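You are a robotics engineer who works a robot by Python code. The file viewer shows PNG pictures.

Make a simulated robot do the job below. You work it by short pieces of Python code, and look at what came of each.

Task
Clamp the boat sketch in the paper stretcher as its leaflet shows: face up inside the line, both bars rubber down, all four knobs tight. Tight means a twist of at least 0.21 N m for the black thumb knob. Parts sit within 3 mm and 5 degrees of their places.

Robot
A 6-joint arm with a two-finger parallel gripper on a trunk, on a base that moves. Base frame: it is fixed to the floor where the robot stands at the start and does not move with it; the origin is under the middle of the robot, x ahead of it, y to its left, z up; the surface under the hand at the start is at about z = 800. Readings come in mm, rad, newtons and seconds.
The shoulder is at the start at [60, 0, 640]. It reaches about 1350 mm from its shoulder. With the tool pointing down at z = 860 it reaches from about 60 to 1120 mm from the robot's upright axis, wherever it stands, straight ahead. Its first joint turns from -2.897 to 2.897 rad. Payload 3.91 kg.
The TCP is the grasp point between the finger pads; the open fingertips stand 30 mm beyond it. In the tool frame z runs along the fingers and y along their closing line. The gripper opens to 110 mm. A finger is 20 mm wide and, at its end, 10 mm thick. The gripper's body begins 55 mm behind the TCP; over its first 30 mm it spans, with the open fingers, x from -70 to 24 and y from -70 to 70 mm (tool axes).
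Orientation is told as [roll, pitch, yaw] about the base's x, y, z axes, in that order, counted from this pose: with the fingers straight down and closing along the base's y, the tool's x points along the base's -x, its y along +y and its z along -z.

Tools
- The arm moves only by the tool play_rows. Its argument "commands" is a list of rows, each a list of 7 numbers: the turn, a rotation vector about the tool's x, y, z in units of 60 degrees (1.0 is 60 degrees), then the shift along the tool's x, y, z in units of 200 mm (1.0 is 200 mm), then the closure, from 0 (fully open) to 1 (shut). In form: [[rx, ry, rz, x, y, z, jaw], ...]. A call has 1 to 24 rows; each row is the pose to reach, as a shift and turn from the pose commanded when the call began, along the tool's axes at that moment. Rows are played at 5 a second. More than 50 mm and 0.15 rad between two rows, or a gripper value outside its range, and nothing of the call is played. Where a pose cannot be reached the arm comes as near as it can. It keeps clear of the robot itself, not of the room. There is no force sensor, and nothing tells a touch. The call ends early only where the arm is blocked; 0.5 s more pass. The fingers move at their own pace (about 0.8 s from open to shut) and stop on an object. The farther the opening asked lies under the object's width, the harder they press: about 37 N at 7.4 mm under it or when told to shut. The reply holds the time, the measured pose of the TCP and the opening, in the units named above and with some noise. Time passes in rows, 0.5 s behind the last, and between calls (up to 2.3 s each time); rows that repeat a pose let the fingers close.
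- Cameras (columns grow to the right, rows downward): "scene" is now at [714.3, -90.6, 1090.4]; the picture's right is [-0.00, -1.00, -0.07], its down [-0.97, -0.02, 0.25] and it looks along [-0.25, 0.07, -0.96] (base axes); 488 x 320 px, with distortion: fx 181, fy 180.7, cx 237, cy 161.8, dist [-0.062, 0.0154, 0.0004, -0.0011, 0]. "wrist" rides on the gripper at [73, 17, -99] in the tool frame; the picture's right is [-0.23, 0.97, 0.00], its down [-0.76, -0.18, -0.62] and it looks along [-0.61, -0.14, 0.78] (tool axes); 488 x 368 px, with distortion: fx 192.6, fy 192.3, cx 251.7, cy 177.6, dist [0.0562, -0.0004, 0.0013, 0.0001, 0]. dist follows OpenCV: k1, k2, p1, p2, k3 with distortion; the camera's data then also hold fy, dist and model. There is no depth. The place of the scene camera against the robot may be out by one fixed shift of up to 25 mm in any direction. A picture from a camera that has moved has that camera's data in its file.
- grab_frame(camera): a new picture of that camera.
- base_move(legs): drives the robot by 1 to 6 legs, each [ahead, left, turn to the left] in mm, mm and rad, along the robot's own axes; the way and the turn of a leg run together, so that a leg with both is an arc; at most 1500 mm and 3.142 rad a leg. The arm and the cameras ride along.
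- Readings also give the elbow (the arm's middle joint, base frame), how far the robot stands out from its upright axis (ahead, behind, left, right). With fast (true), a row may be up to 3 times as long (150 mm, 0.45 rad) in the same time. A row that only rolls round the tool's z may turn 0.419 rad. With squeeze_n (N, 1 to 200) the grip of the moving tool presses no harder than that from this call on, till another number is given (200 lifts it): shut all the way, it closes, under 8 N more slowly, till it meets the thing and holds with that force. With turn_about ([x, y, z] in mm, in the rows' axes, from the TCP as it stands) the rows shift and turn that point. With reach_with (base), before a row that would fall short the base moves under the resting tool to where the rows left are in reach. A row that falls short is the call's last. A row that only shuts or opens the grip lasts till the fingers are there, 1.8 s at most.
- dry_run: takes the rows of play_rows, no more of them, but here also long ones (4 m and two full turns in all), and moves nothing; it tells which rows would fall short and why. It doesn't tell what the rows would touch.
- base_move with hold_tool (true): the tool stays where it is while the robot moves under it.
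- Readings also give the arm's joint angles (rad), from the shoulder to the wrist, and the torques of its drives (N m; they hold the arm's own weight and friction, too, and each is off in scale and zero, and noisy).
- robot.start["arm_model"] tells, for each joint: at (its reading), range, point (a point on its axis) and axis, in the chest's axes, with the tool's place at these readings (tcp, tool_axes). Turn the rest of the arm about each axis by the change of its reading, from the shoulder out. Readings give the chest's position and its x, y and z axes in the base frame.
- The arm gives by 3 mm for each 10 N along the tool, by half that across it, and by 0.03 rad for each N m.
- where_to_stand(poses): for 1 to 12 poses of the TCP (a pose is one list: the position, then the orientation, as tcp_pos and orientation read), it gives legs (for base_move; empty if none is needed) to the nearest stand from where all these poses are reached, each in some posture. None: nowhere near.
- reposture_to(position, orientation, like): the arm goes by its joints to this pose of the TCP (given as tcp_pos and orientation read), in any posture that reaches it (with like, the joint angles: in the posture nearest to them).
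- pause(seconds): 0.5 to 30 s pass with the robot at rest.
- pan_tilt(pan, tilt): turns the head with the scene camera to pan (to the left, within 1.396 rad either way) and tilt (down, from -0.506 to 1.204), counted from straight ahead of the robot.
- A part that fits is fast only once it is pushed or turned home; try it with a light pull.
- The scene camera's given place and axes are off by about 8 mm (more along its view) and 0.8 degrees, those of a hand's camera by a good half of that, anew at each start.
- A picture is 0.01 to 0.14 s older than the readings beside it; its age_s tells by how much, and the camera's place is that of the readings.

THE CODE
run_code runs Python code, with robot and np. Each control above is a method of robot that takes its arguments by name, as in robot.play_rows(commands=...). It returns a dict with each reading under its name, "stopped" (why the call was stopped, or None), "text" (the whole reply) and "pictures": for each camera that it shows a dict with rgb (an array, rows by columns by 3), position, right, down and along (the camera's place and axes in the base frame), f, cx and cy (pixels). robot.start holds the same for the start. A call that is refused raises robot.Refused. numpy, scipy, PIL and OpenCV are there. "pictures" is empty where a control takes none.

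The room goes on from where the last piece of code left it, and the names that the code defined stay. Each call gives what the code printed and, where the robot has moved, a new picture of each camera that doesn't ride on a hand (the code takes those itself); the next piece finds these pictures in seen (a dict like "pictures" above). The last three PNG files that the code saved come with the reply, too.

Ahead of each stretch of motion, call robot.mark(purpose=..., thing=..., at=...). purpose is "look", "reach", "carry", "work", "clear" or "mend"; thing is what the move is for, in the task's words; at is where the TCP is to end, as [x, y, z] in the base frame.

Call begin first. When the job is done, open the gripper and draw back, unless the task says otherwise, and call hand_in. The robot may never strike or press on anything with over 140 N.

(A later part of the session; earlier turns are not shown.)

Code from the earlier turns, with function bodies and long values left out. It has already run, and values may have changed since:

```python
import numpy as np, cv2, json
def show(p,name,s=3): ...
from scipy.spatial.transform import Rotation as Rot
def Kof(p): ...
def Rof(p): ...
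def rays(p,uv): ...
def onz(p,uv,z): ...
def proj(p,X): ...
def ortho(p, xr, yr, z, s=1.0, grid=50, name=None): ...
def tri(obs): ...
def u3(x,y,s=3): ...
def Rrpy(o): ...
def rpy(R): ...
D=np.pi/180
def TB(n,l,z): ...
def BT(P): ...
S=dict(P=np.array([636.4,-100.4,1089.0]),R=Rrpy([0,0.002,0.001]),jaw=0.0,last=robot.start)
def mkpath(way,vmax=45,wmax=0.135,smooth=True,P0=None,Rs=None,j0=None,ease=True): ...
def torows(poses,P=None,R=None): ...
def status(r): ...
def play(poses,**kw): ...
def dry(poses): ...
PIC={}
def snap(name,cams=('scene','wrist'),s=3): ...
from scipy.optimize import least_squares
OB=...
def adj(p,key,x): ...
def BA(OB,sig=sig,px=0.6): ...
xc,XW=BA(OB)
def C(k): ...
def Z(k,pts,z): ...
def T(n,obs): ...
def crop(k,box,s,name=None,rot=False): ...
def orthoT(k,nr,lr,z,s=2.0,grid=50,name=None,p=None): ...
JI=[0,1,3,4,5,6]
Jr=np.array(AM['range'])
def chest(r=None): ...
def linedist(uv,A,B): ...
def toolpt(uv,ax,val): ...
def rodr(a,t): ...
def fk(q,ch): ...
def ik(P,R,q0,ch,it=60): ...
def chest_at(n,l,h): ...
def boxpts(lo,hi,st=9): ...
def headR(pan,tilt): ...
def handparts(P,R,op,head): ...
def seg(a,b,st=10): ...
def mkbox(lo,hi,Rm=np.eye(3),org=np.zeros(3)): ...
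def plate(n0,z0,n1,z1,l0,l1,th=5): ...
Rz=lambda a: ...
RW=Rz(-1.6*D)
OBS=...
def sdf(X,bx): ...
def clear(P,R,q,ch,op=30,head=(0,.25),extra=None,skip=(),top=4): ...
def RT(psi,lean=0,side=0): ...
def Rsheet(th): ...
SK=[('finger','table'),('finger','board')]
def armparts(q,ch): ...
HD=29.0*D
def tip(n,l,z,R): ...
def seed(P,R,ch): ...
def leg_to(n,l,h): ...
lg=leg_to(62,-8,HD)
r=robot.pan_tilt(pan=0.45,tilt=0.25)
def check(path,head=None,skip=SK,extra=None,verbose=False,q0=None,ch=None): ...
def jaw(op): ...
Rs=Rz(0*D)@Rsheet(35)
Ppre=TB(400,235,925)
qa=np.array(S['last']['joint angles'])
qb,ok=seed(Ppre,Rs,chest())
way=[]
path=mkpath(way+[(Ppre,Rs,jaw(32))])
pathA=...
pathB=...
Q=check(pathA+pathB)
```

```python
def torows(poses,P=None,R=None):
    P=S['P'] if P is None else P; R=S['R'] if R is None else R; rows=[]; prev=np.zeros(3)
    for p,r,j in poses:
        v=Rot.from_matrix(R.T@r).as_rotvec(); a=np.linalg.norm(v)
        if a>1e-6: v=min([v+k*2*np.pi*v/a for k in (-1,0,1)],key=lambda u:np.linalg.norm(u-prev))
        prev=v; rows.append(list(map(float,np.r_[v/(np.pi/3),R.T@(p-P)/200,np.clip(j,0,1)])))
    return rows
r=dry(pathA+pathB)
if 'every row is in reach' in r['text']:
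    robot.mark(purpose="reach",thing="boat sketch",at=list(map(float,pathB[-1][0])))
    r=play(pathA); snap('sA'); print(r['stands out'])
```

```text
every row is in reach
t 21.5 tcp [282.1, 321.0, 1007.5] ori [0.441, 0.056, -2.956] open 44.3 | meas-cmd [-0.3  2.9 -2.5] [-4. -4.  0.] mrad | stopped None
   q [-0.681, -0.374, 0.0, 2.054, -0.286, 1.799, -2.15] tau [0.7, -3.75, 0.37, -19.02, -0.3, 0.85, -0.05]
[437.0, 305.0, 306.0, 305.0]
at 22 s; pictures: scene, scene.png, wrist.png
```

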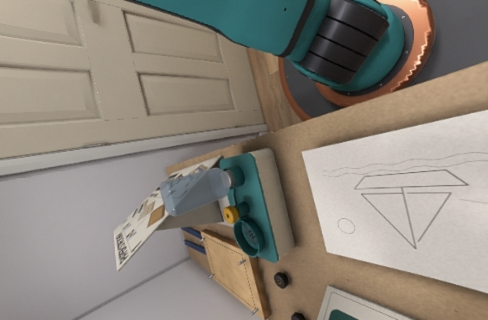

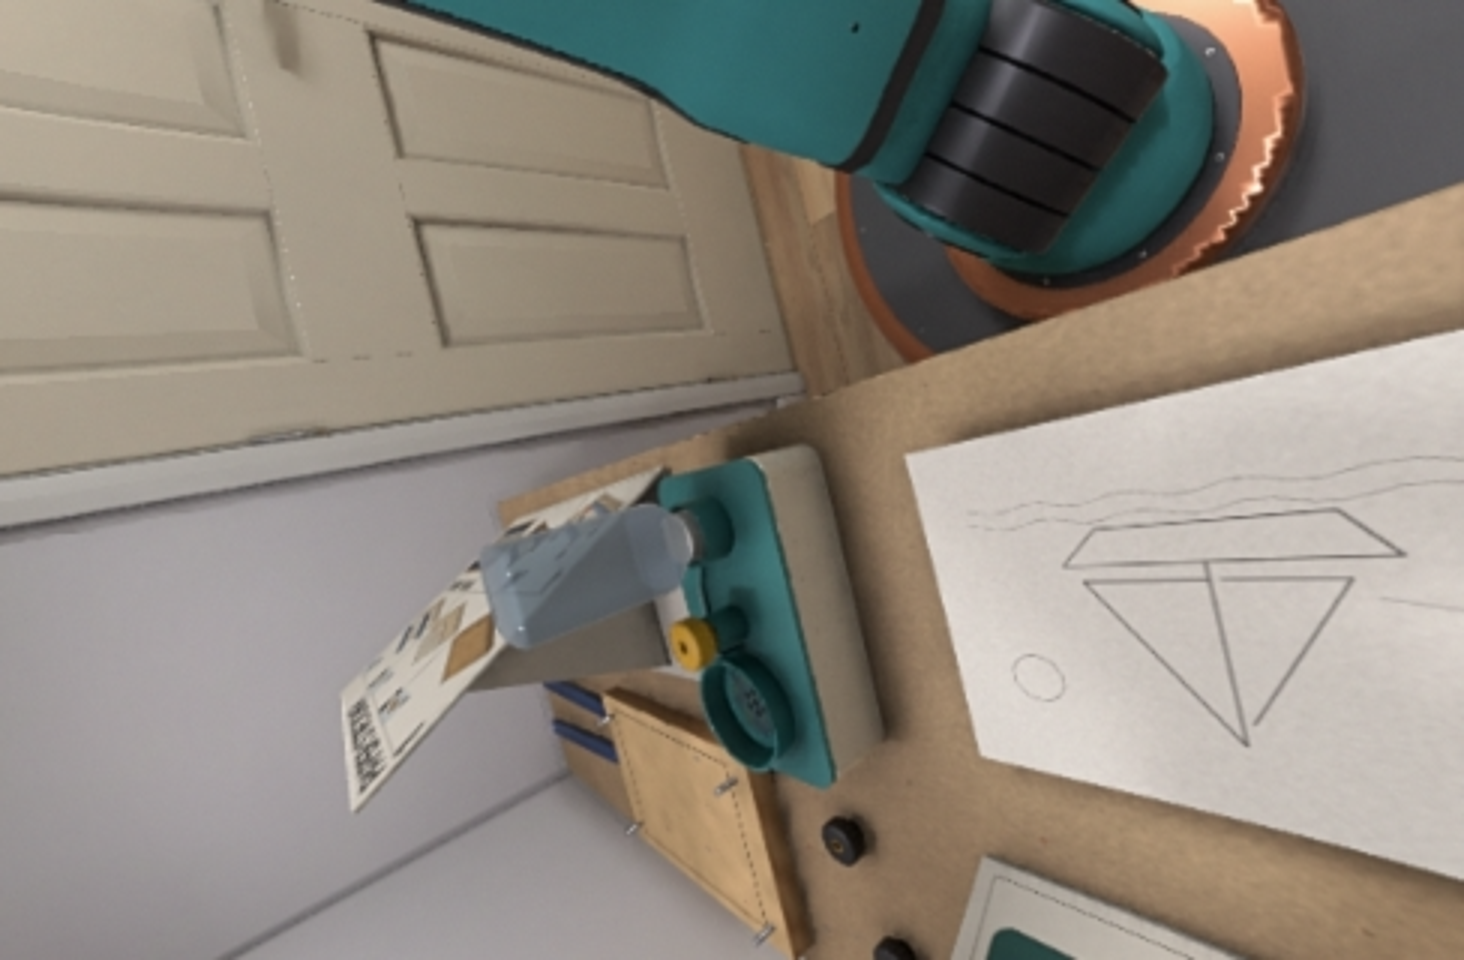

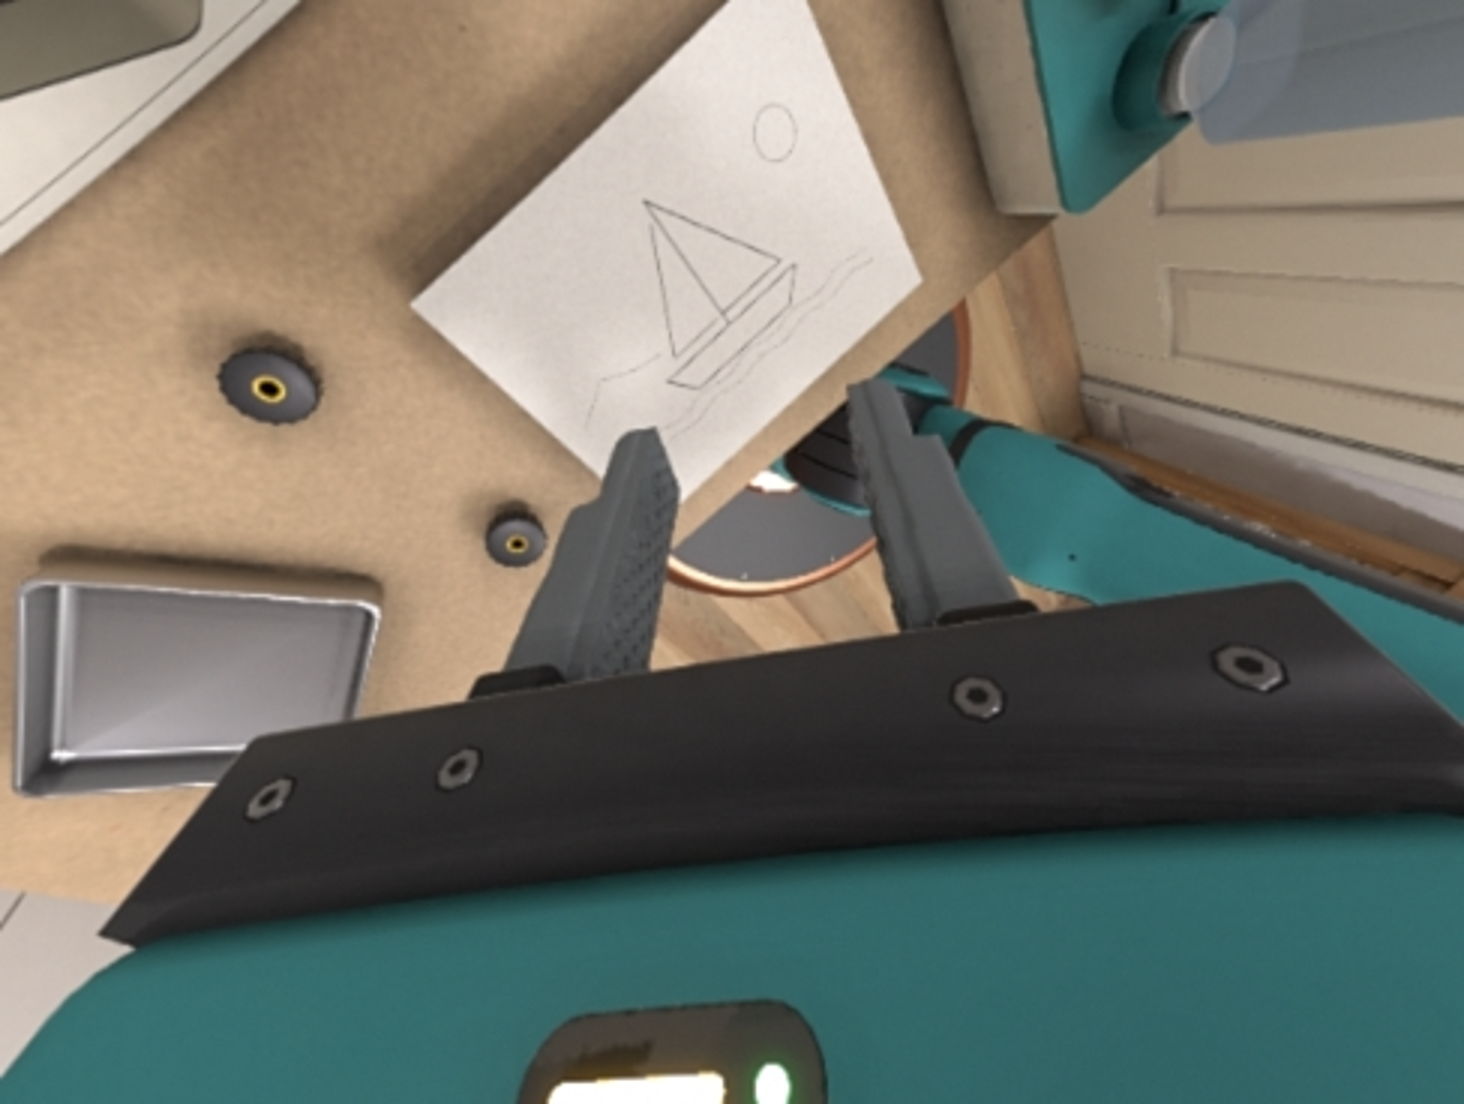

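```python
r=play(pathB); snap('sB'); print(r['stands out'])
```

```text
t 24.3 tcp [229.0, 406.8, 891.3] ori [0.959, 0.003, -2.606] open 32.2 | meas-cmd [ 0.2  2.  -0.7] [ 2. -2.  2.] mrad | stopped None
   q [-1.009, -0.089, 0.0, 2.164, -0.508, 1.89, -2.115] tau [1.03, -18.2, -0.48, -16.58, -0.51, 1.41, -0.12]
[429.0, 305.0, 487.0, 305.0]
at 24 s; pictures: scene, scene.png, wrist.png
```

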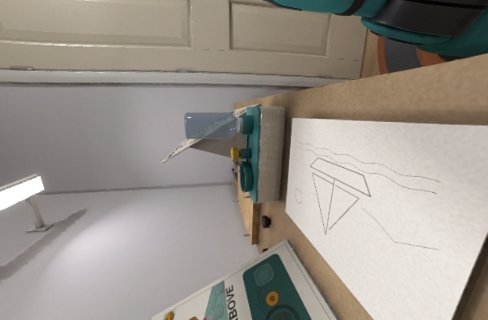

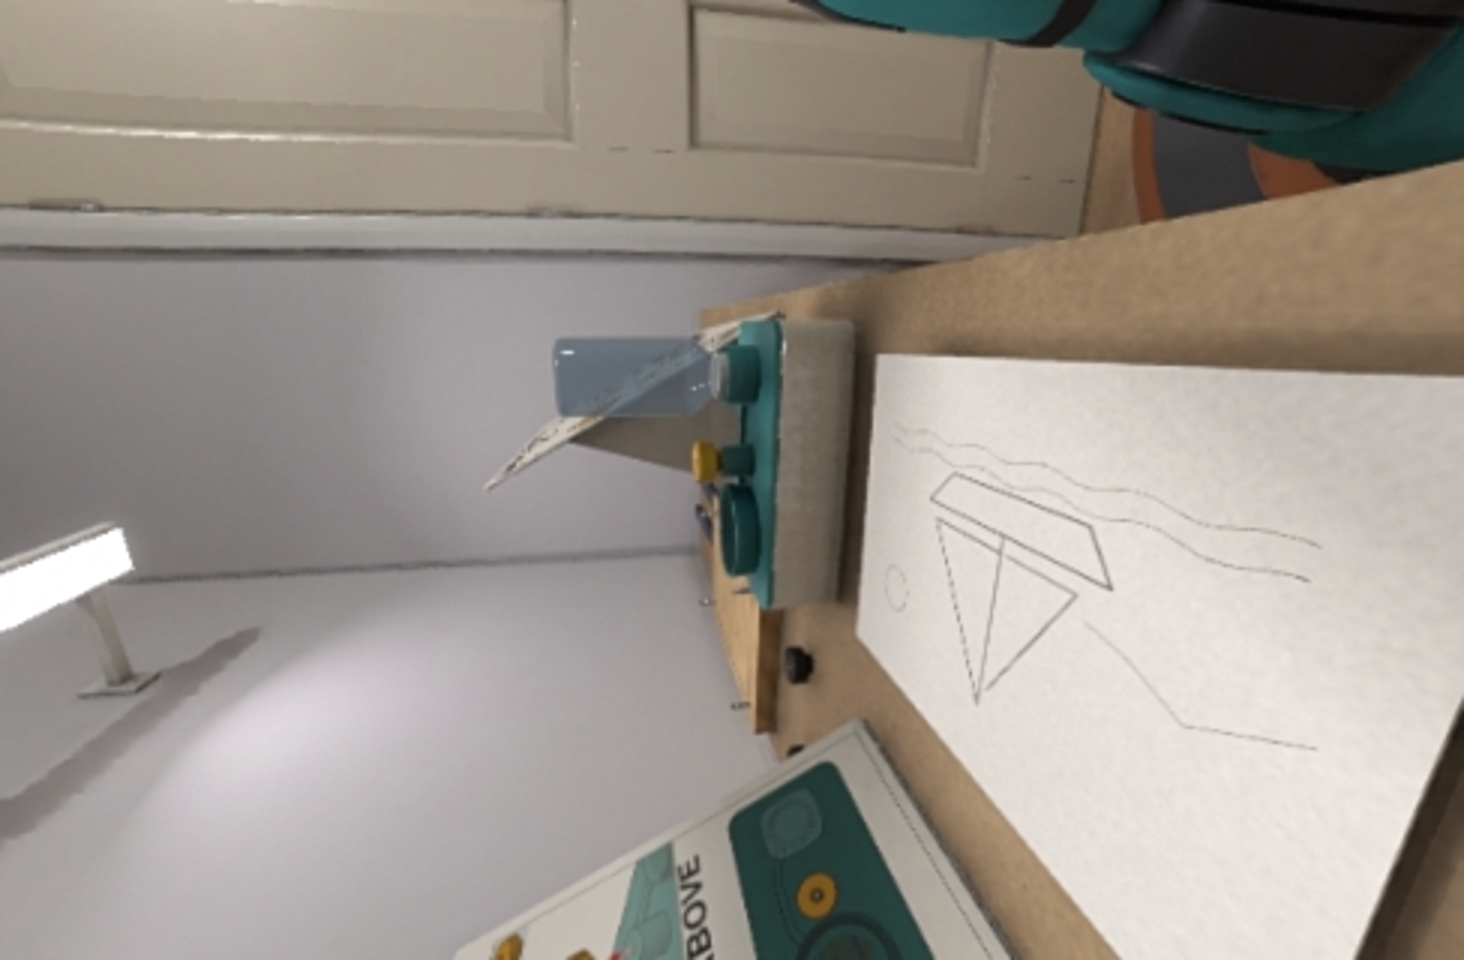

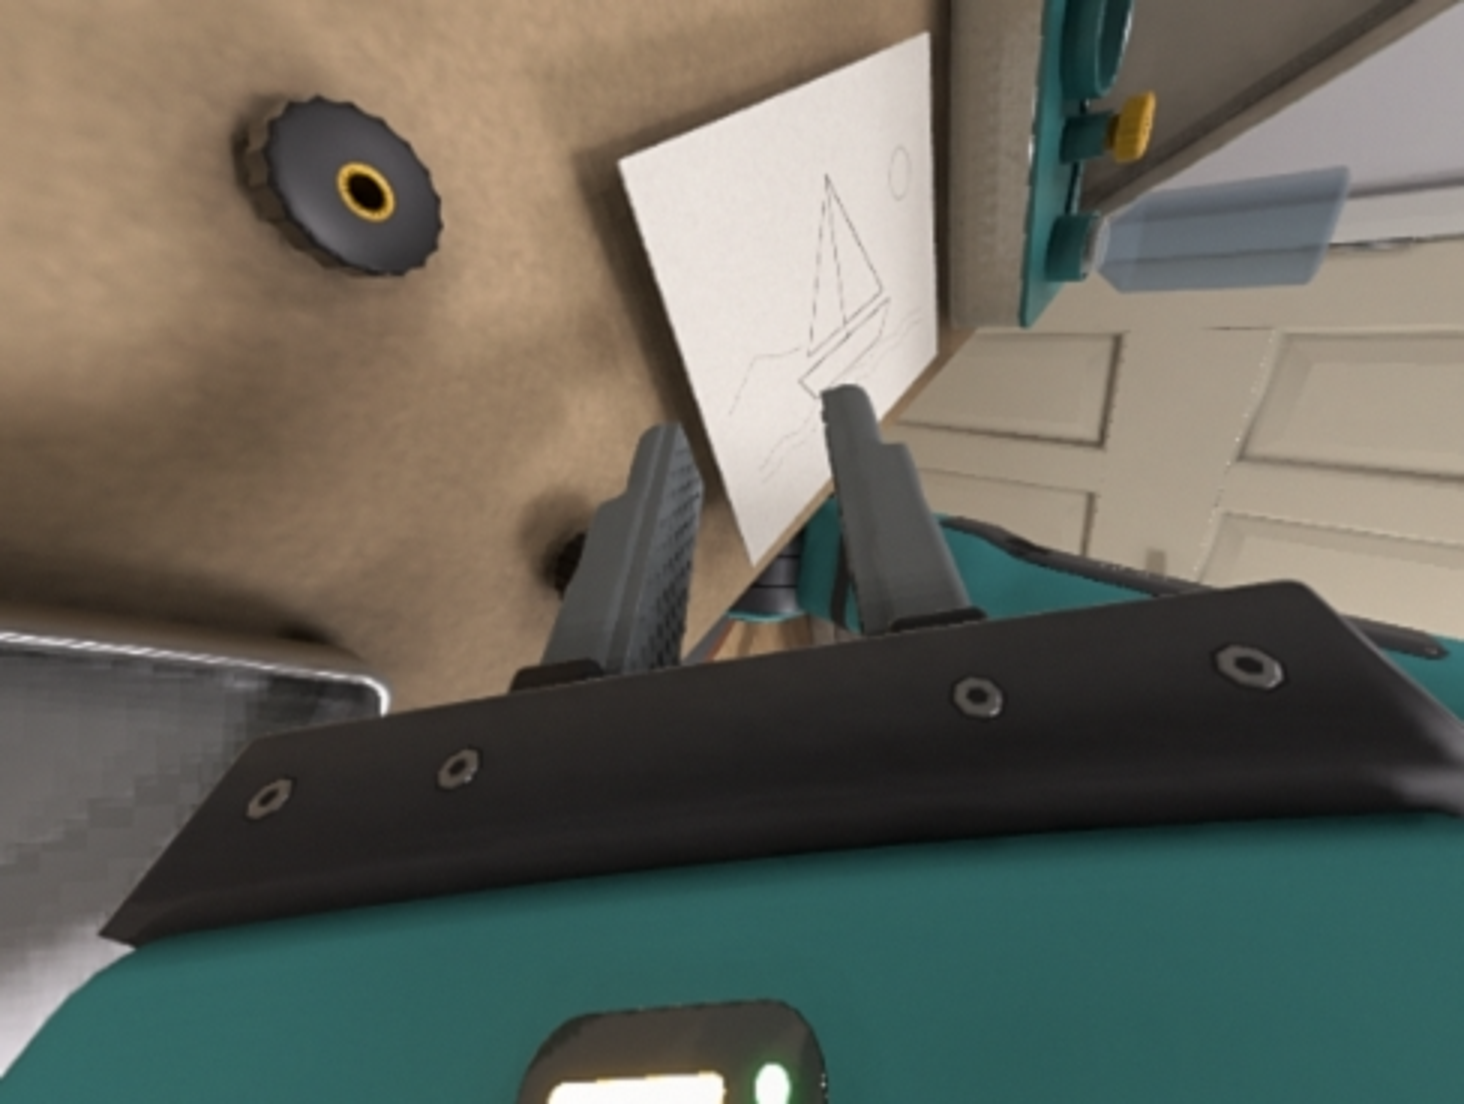

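```python
def add(n,**kw): OB.setdefault(n,{}).update(kw)
add('pFR',sA_s=(981,756),sB_s=(857,637),sB_w=(928,32))
add('pNR',side_s=(1183,364),p1_s=(726,869),p0_s=(419,932),sA_s=(905,455),sA_w=(922,280),sB_s=(877,354),sB_w=(938,355))
add('pFL',side_s=(1070,233),p1_s=(535,732),p0_s=(117,880),sA_w=(411,305),sB_w=(619,162))
add('pNL',side_s=(997,358),p1_s=(590,859),sB_w=(754,568))
add('mast',sA_s=(1247,745),sA_w=(644,201),sB_s=(977,704),sB_w=(827,174))
add('sailR',sA_s=(1085,581),sA_w=(781,261),sB_s=(937,519),sB_w=(882,290))
add('sailL',sA_s=(1353,577),sA_w=(676,357),sB_s=(1077,596),sB_w=(808,357))
add('hullL',sA_s=(1406,554),sA_w=(668,381),sB_s=(1112,590),sB_w=(799,381))
add('k3',sA_w=(268,388),sB_w=(365,191))
add('k2',p0_s=(326,594),p1_s=(712,557),sA_s=(836,846))
add('k1',p0_s=(218,498),p1_s=(646,467))
add('L2BR',sA_s=(988,856),sB_s=(860,719))
add('yel',sA_s=(684,648))
add('LTL',leaf2_s=(211,194),sA_s=(356,812),sB_s=(488,490))
add('LTR',sA_s=(340,692))
add('TC',sA_s=(497,503),sB_s=(700,310))
add('bFL',sB_s=(755,731))
sig=np.r_[[5]*3,[.008]*3,[8,8,12],[.014]*3,[15]*3,[15]*3]
def adj(p,key,x,dp=None):
    q=dict(p); R=Rof(p); Rt=Rrpy(p['reading']['orientation'])
    if key.endswith('_w'):
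        pos=np.array(p['position'])+Rt@x[0:3]; R=rodr_v(x[3:6])@R
    else:
        pos=np.array(p['position'])+R.T@x[6:9]+Rt@x[12:15]+x[15:18]; R=rodr_v(x[9:12])@R
    if dp is not None:
        c=np.array(p['reading']['tcp_pos']); Rd=rodr_v(dp[3:]); pos=c+Rd@(pos-c)+dp[:3]; R=R@Rd.T
    q['position']=pos; q['right'],q['down'],q['along']=R; return q
def rodr_v(v):
    a=np.linalg.norm(v); return rodr(v/a,a) if a>1e-12 else np.eye(3)
GROUP=lambda k: {'p0':'p','p1':'p','p2':'p','leaf':'l','leaf2':'l','side':'l'}.get(k[:-2],k[:-2])
DP={}
def BA(OB,px=0.4,ps=np.r_[[0.5]*3,[0.002]*3],quiet=()):
    global DP
    names=list(OB); keys=sorted({k for n in names for k in OB[n]}); G=sorted({GROUP(k) for k in keys})
    X0=np.array([tri([(adj(PIC[k],k,xc),u3(*uv)) for k,uv in OB[n].items()])[0] for n in names])
    idx={k:[i for i,n in enumerate(names) if k in OB[n]] for k in keys}; UV={k:np.array([u3(*OB[names[i]][k]) for i in idx[k]]) for k in keys}; m=18+6*len(G)
    def res(v):
        x=v[:18]*sig; dp=v[18:m].reshape(-1,6)*ps; X=v[m:].reshape(-1,3)
        return np.r_[np.concatenate([((proj(adj(PIC[k],k,x,dp[G.index(GROUP(k))]),X[idx[k]])-UV[k])/px).ravel() for k in keys]),v[:m]]
    s=least_squares(res,np.r_[xc/sig,np.zeros(m-18),X0.ravel()],loss='soft_l1',x_scale='jac')
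    x=s.x[:18]*sig; X=s.x[m:].reshape(-1,3); r=np.linalg.norm(s.fun[:-m].reshape(-1,2)*px,axis=1); DP=dict(zip(G,s.x[18:m].reshape(-1,6)*ps))
    print('cost',round(s.cost,1),'w',x[:3],x[3:6]*1000,'s',x[6:9],x[9:12]*1000,'tool',x[12:15],'base',x[15:18])
    for g in G: print('  pose',g,DP[g][:3],DP[g][3:]*1000)
    own=[i for k in keys for i in idx[k]]; kk=[k for k in keys for i in idx[k]]
    for i,n in enumerate(names):
        if n not in quiet: print(n,BT(X[i]),{kk[j]:round(r[j],1) for j in range(len(own)) if own[j]==i and r[j]>0.7})
    return x,dict(zip(names,X))
def C(k): return adj(PIC[k],k,xc,DP.get(GROUP(k)))
np.set_printoptions(precision=1,suppress=True,linewidth=200)
xc,XW=BA(OB)
print('k4',Z('sA_w',[(517,543)],XW['k3'][2]))
print('knob rim',Z('sB_w',[(322,97),(441,215),(400,275),(266,150),(290,235),(405,150)],XW['k3'][2]-1)-BT(XW['k3']))
# room corner line from three views
def lineplane(k,pts):
    c=C(k); o=BT(c['position']); d=BT(rays(c,[u3(*p) for p in pts])); return o,d
A=[];b=[]
for k,pts in [('leaf2_s',[(1218,0),(1128,185)]),('sA_s',[(222,958),(400,860),(565,773)]),('sB_s',[(150,581),(400,567),(690,551)])]:
    o,d=lineplane(k,pts)
    for di in d: nrm=np.array([-di[1],di[0]]); nrm/=np.linalg.norm(nrm); A.append(nrm); b.append(nrm@o[:2])
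cor=np.linalg.lstsq(np.array(A),np.array(b),rcond=None)[0]; print('room corner',cor,np.array(A)@cor-b)
o,d=lineplane('sB_s',[(118,685),(130,570),(120,528),(258,630)]); print('lamp',o+d*((752-o[0])/d[:,0])[:,None], (d*1000))
```

```text
cost 35.9 w [-4.2 -1.8  0.4] [ 4.8  3.  -0.5] s [ -3.    0.3 -13.7] [ 7.7 -2.6  0.1] tool [-1.  -0.1 -4.1] base [ -7.  -11.  -10.8]
  pose l [ 0.   0.1 -0. ] [-1.2  1.1  0.5]
  pose p [ 0.  -0.1 -0.2] [-0.4 -1.3  0.3]
  pose sA [-0.1 -0.   0.3] [ 0.1  0.4 -0.6]
  pose sB [ 0.   0.1 -0. ] [-0.3 -1.6  0.2]
lFR [ 676.9 -462.5  822.6] {}
lNR [ 524.8 -457.7  823.8] {}
lNL [ 530.8 -253.1  822.7] {}
lFL [ 683.5 -256.6  821.6] {}
bNR [ 509.8 -485.4  822.9] {}
bFL [ 696.5 -231.1  824.7] {}
bNL [ 518.8 -231.5  831.6] {}
bFR [ 689.3 -489.9  824.6] {}
spot [ 538.2 -297.7  821.9] {}
spot2 [ 636.4 -322.   821.3] {}
h1 [ 546.9 -531.3  807.9] {}
h2 [ 544.2 -758.3  808.3] {}
h3 [ 608.7 -538.2  806.4] {}
h4 [ 625.8 -769.1  801.5] {}
ribfoot [ 466.9 -594.4  801.3] {}
LTR [ 437.6 -676.8 1066.1] {}
LBR [ 284.8 -677.7  807.6] {}
LBL [ 281.7 -256.9  806.4] {}
TC [ 252.4 -782.9  800.6] {'leaf_w': np.float64(1.1)}
yel [ 391.8 -145.6  893.8] {}
L2TR [ 690.7  -47.4 1064.1] {}
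L2BR [538.9 -45.  803.8] {}
pFR [464.4 -22.4 822.3] {}
kTL [ 332.4 -548.8  888.1] {}
kBL [ 301.3 -549.1  834.5] {}
kBR [ 302.1 -654.4  835.1] {}
cross [ 356.2 -535.8  924.4] {'leaf_w': np.float64(0.8)}
cross1 [ 354.4 -399.   925.1] {}
pNR [315.4 -23.6 822.4] {}
pFL [462.4 179.  821.9] {}
pNL [313.1 178.3 822.7] {}
mast [435.   77.7 822.4] {}
sailR [377.1  39.5 822.4] {}
sailL [376.6 109.5 822. ] {}
hullL [370.2 119.7 822.2] {}
k3 [471.4 241.7 816.6] {}
k2 [ 565.9 -149.9  818.1] {}
k1 [ 648.8 -123.8  813.2] {}
LTL [ 434.  -255.1 1064.9] {'sB_s': np.float64(0.7)}
k4 [[357.8 234.  816.6]]
knob rim [[ 14.3  -2.6  -1. ]
 [ -7.5 -12.7  -1. ]
 [-15.    2.4  -1. ]
 [  8.8  11.4  -1. ]
 [ -3.3  16.5  -1. ]
 [  4.4 -12.4  -1. ]]
room corner [ 728.9 -827.1] [-0.9  0.6  1.8  2.9 -0.1 -2.  -0.7 -1.7]
lamp [[  752.   -505.6  1645.9]
 [  752.   -946.9  1978.4]
 [  752.  -1255.9  2245.6]
 [  752.   -641.6  1547.4]] [[ 399.4 -659.8  636.5]
 [ 271.8 -720.6  637.8]
 [ 218.5 -732.3  645. ]
 [ 385.7 -756.1  528.7]]
at 24 s; pictures: none, as the robot has not moved
```

```python
T('tray corner',dict(sA_w=(378,606),sB_w=(380,690),side_s=(965,312),p1_s=(515,797)))
for z in (820,825): print(Z('sA_w',[(20,590),(378,603),(15,795)],z),Z('sB_w',[(0,637),(340,672),(386,700)],z))
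OBS['wall']=mkbox([0,-900,0],[100,1500,2500],RW,[743,-300,0]); OBS['leaf1']=plate(281,804,435,1067,-679,-253); OBS['leaf2']=plate(538,803,691,1066,-46,382)
OBS['board']=mkbox([-91,-130,800],[91,130,822.5],Rz(-1.9*D),[604,-357.5,0])
for nme,(a,b) in dict(k1=(648,-128),k2=(566,-150),k3=(471.4,241.7),k4=(357.8,234)).items(): OBS[nme]=mkbox([a-15,b-15,800],[a+15,b+15,817])
OBS['tray']=mkbox([-45,-58,800],[45,58,825],Rz(-30*D),[402,366,0])
OBS['sheet']=mkbox([313,-23,821.3],[463,178.7,822.3])
pg=mkpath([(TB(403,203,856),Rsheet(35),jaw(32)),(TB(403,192,844),Rsheet(35),jaw(32),15),(TB(403,180.5,842),Rsheet(35),jaw(32),10)],vmax=25)
check(pg,verbose=True,skip=[]);
```

```text
tray corner nlz [380.5 300.8 814.6] [0.5, 1.4, 1.6, 1.9]
[[472.2 356.6 820. ]
 [382.8 296.6 820. ]
 [420.3 443.7 820. ]] [[431.2 327.4 820. ]
 [392.4 303.5 820. ]
 [379.1 301.6 820. ]]
[[472.2 352.8 825. ]
 [384.4 293.8 825. ]
 [421.2 438.4 825. ]] [[432.8 326.6 825. ]
 [395.3 303.7 825. ]
 [382.5 301.8 825. ]]
0 [403.  217.5 873.5] [-1.  -0.1  2.2 -0.5  1.8 -2.1] [(29, 'finger', 'k4'), (31, 'finger', 'sheet')]
1 [403.  205.6 859. ] [-1.  -0.1  2.2 -0.5  1.8 -2.1] [(13, 'finger', 'sheet'), (21, 'finger', 'table')]
2 [403.  196.5 847.7] [-1.  -0.1  2.3 -0.5  1.8 -2.1] [(5, 'finger', 'sheet'), (9, 'finger', 'table')]
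3 [403.  188.5 843.1] [-1.  -0.1  2.3 -0.5  1.8 -2.1] [(4, 'finger', 'sheet'), (5, 'finger', 'table')]
4 [403.  180.5 842. ] [-0.9 -0.1  2.3 -0.5  1.8 -2.1] [(0, 'finger', 'sheet'), (3, 'finger', 'table')]
rows 5 worst [((0, 4), ('finger', 'sheet')), ((3, 4), ('finger', 'table')), ((15, 4), ('rail', 'k4')), ((19, 2), ('rail', 'tray')), ((21, 2), ('finger', 'k4')), ((28, 3), ('body', 'tray')), ((28, 4), ('rail', 'table'))] q end [-0.9 -0.1  2.3 -0.5  1.8 -2.1]
at 24 s; pictures: none, as the robot has not moved
```

```python
robot.mark(purpose="reach",thing="boat sketch",at=list(map(float,pg[-1][0])))
r=play(pg); snap('sC'); print(r['stands out'])
```

```text
t 25.9 tcp [252.9, 362.8, 843.2] ori [0.959, 0.003, -2.606] open 32.2 | meas-cmd [-2.1  2.3  1.2] [ 2. -2.  2.] mrad | stopped None
   q [-0.948, -0.119, 0.0, 2.293, -0.539, 1.778, -2.11] tau [1.18, -15.89, -0.04, -16.08, -0.66, 1.48, -0.14]
[429.0, 305.0, 437.0, 305.0]
at 26 s; pictures: scene, scene.png, wrist.png
```

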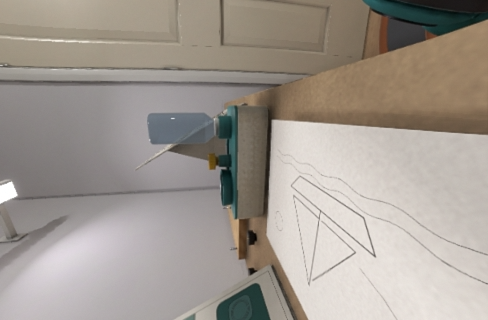

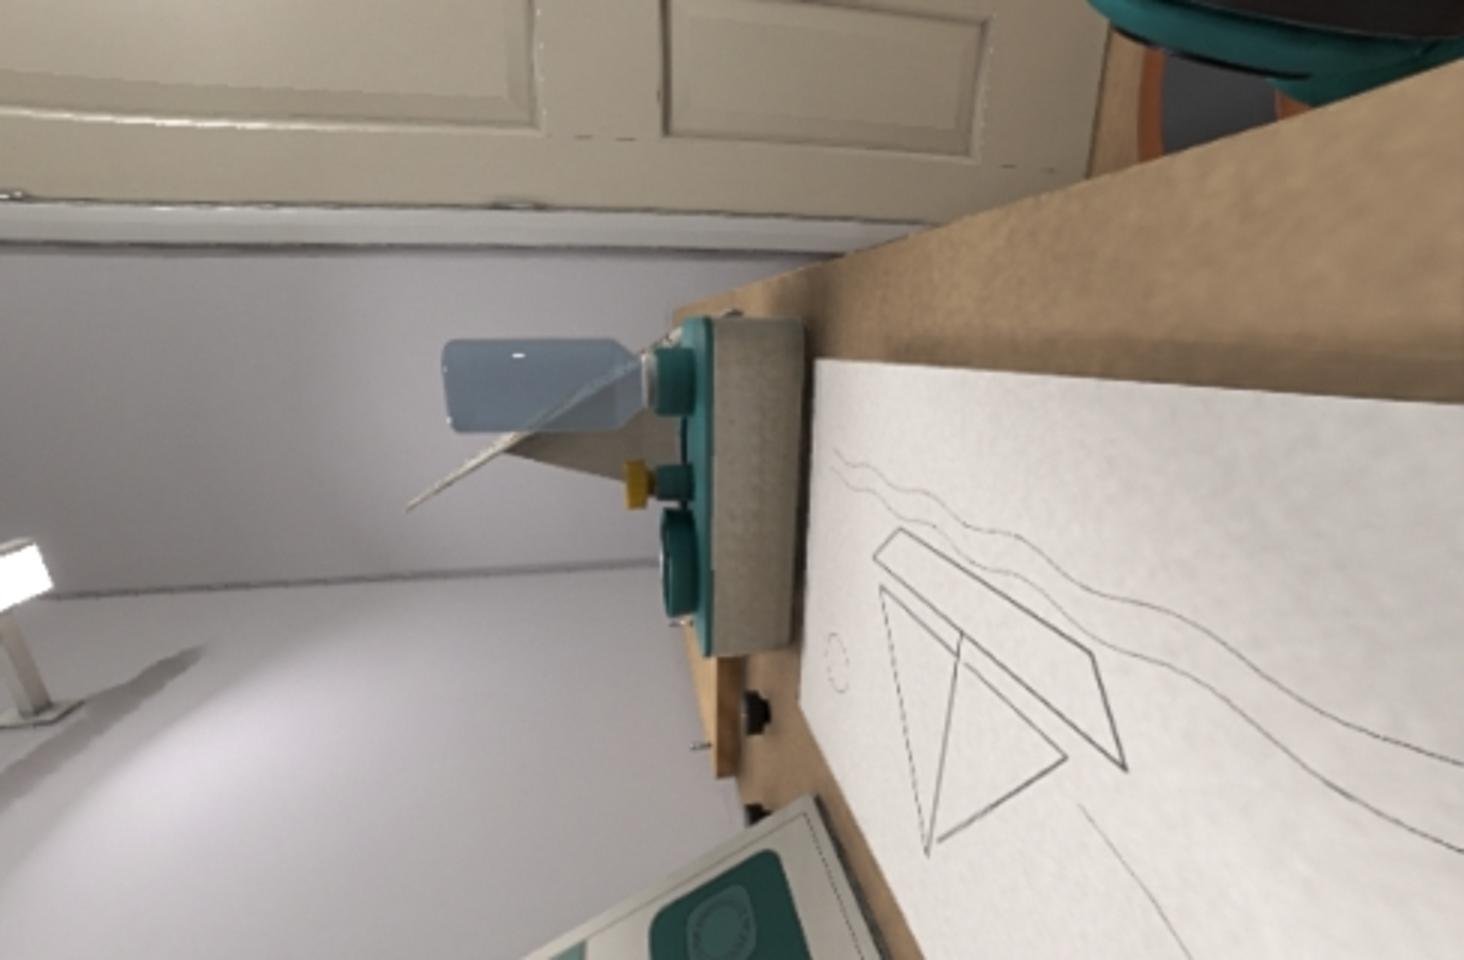

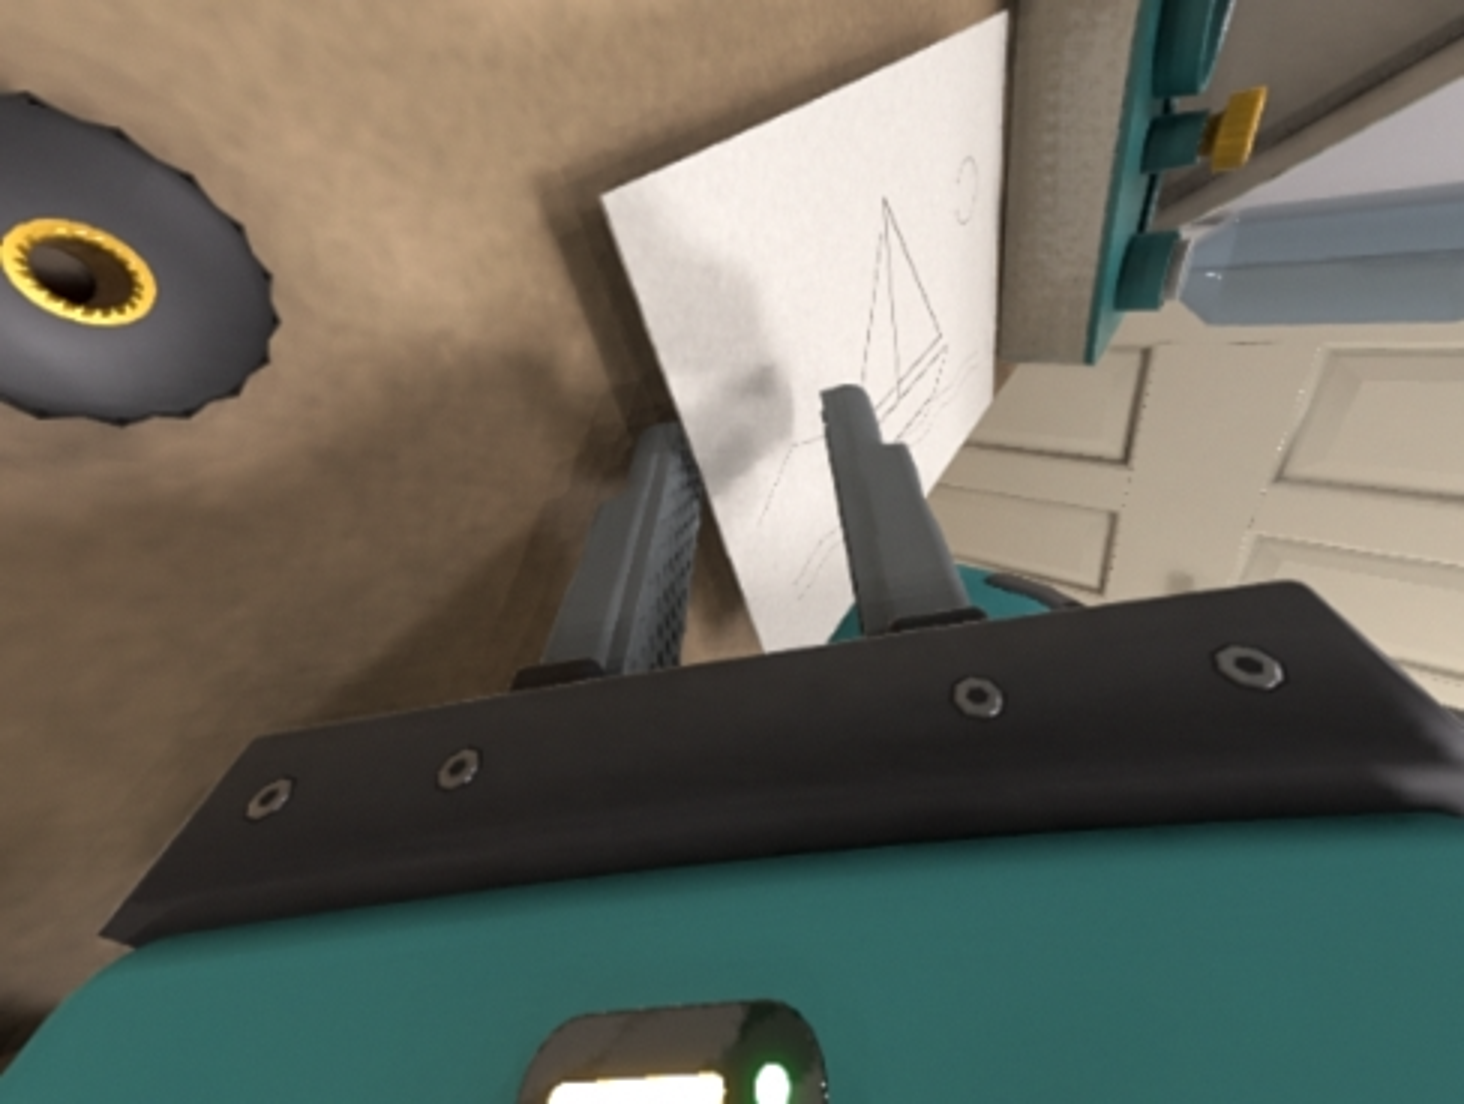

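```python
Rs=Rsheet(35); P=S['P']+3.0*Rs[:,2]
robot.mark(purpose="reach",thing="boat sketch",at=list(map(float,P)))
r=play([(P,Rs,jaw(32)),(P,Rs,1.0)],squeeze_n=10)
snap('sD',('wrist',))
```

```text
t 27.7 tcp [255.8, 359.1, 840.8] ori [0.964, 0.002, -2.605] open 9.9 | meas-cmd [-0.4  0.7  0.5] [-2. -4.  3.] mrad | stopped None
   q [-0.944, -0.119, 0.0, 2.297, -0.543, 1.777, -2.112] tau [1.81, -15.35, 0.39, -15.91, -0.23, 1.16, -0.19]
at 28 s; pictures: scene, wrist.png
```

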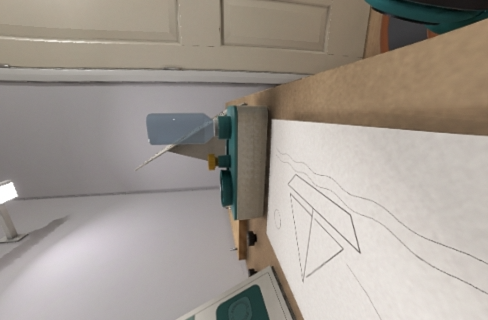

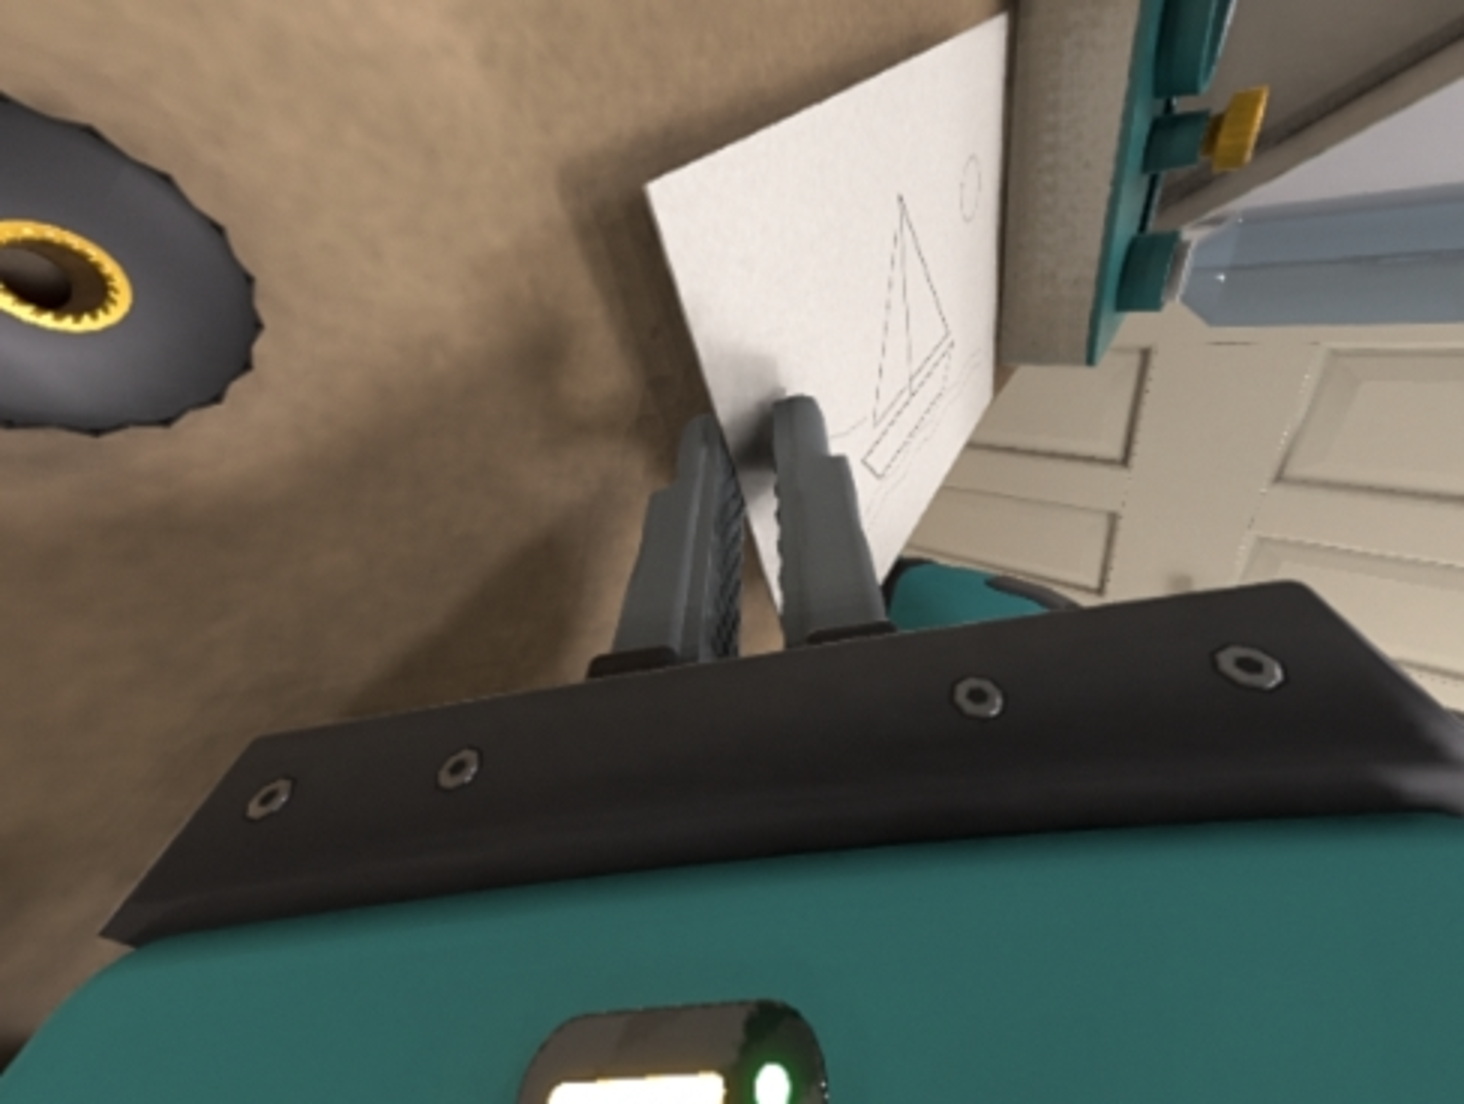

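```python
def tcp_for(E,R,y,z): return np.array(E)-y*R[:,1]-z*R[:,2]
E0=S['P']+S['R']@np.array([0,-5,13]); print(BT(E0))
e0=BT(E0); piv=np.array([e0[0],e0[1]-150*np.cos(3*D),e0[2]-150*np.sin(3*D)])
way=[]
for ph,th in [(7,34),(12,32),(17,30),(22,28),(26,27),(29,27)]:
    R=Rsheet(th); E=TB(*(piv+[0,150*np.cos(ph*D),150*np.sin(ph*D)])); g=max(0,17*np.tan((th-ph)*D))
    way.append((tcp_for(E,R,-g/2,13),R,1.0))
check(way,skip=SK+['sheet'],verbose=True)
robot.mark(purpose="carry",thing="boat sketch",at=list(map(float,way[-1][0])))
r=play(way,squeeze_n=10); snap('sE')
```

```text
[403.  170.3 828.7]
0 [403.  177.7 850. ] [-0.9 -0.1  2.3 -0.6  1.8 -2.1] [(20, 'rail', 'k4'), (30, 'rail', 'tray')]
1 [403.  176.6 861.6] [-0.9 -0.1  2.3 -0.6  1.8 -2.1] [(28, 'rail', 'k4'), (38, 'rail', 'tray')]
2 [403.  174.2 872.9] [-0.9 -0.1  2.3 -0.6  1.9 -2.1] [(36, 'rail', 'k4'), (46, 'rail', 'k3')]
3 [403.  170.6 884. ] [-0.9 -0.1  2.3 -0.6  1.9 -2.2] [(45, 'rail', 'k4'), (53, 'rail', 'k3')]
4 [403.  166.8 892.7] [-0.9 -0.1  2.3 -0.6  1.9 -2.2] [(52, 'rail', 'k4'), (59, 'rail', 'k3')]
5 [403.  163.2 899.5] [-0.9 -0.1  2.3 -0.6  1.9 -2.2] [(59, 'rail', 'k4'), (65, 'rail', 'k3')]
rows 6 worst [((20, 0), ('rail', 'k4')), ((30, 0), ('rail', 'tray')), ((35, 0), ('rail', 'k3')), ((35, 0), ('rail', 'table')), ((36, 0), ('body', 'tray')), ((39, 0), ('finger', 'k4')), ((67, 3), ('body', 'k3'))] q end [-0.9 -0.1  2.3 -0.6  1.9 -2.2]
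t 29.5 tcp [263.9, 347.4, 898.3] ori [1.1, -0.003, -2.606] open 0.1 | meas-cmd [ 0.1  1.7 -1.2] [-2.  2.  2.] mrad | stopped None
   q [-0.942, -0.152, 0.0, 2.257, -0.63, 1.95, -2.178] tau [1.19, -14.52, 0.64, -16.58, -0.66, 1.49, -0.21]
at 30 s; pictures: scene, scene.png, wrist.png
```

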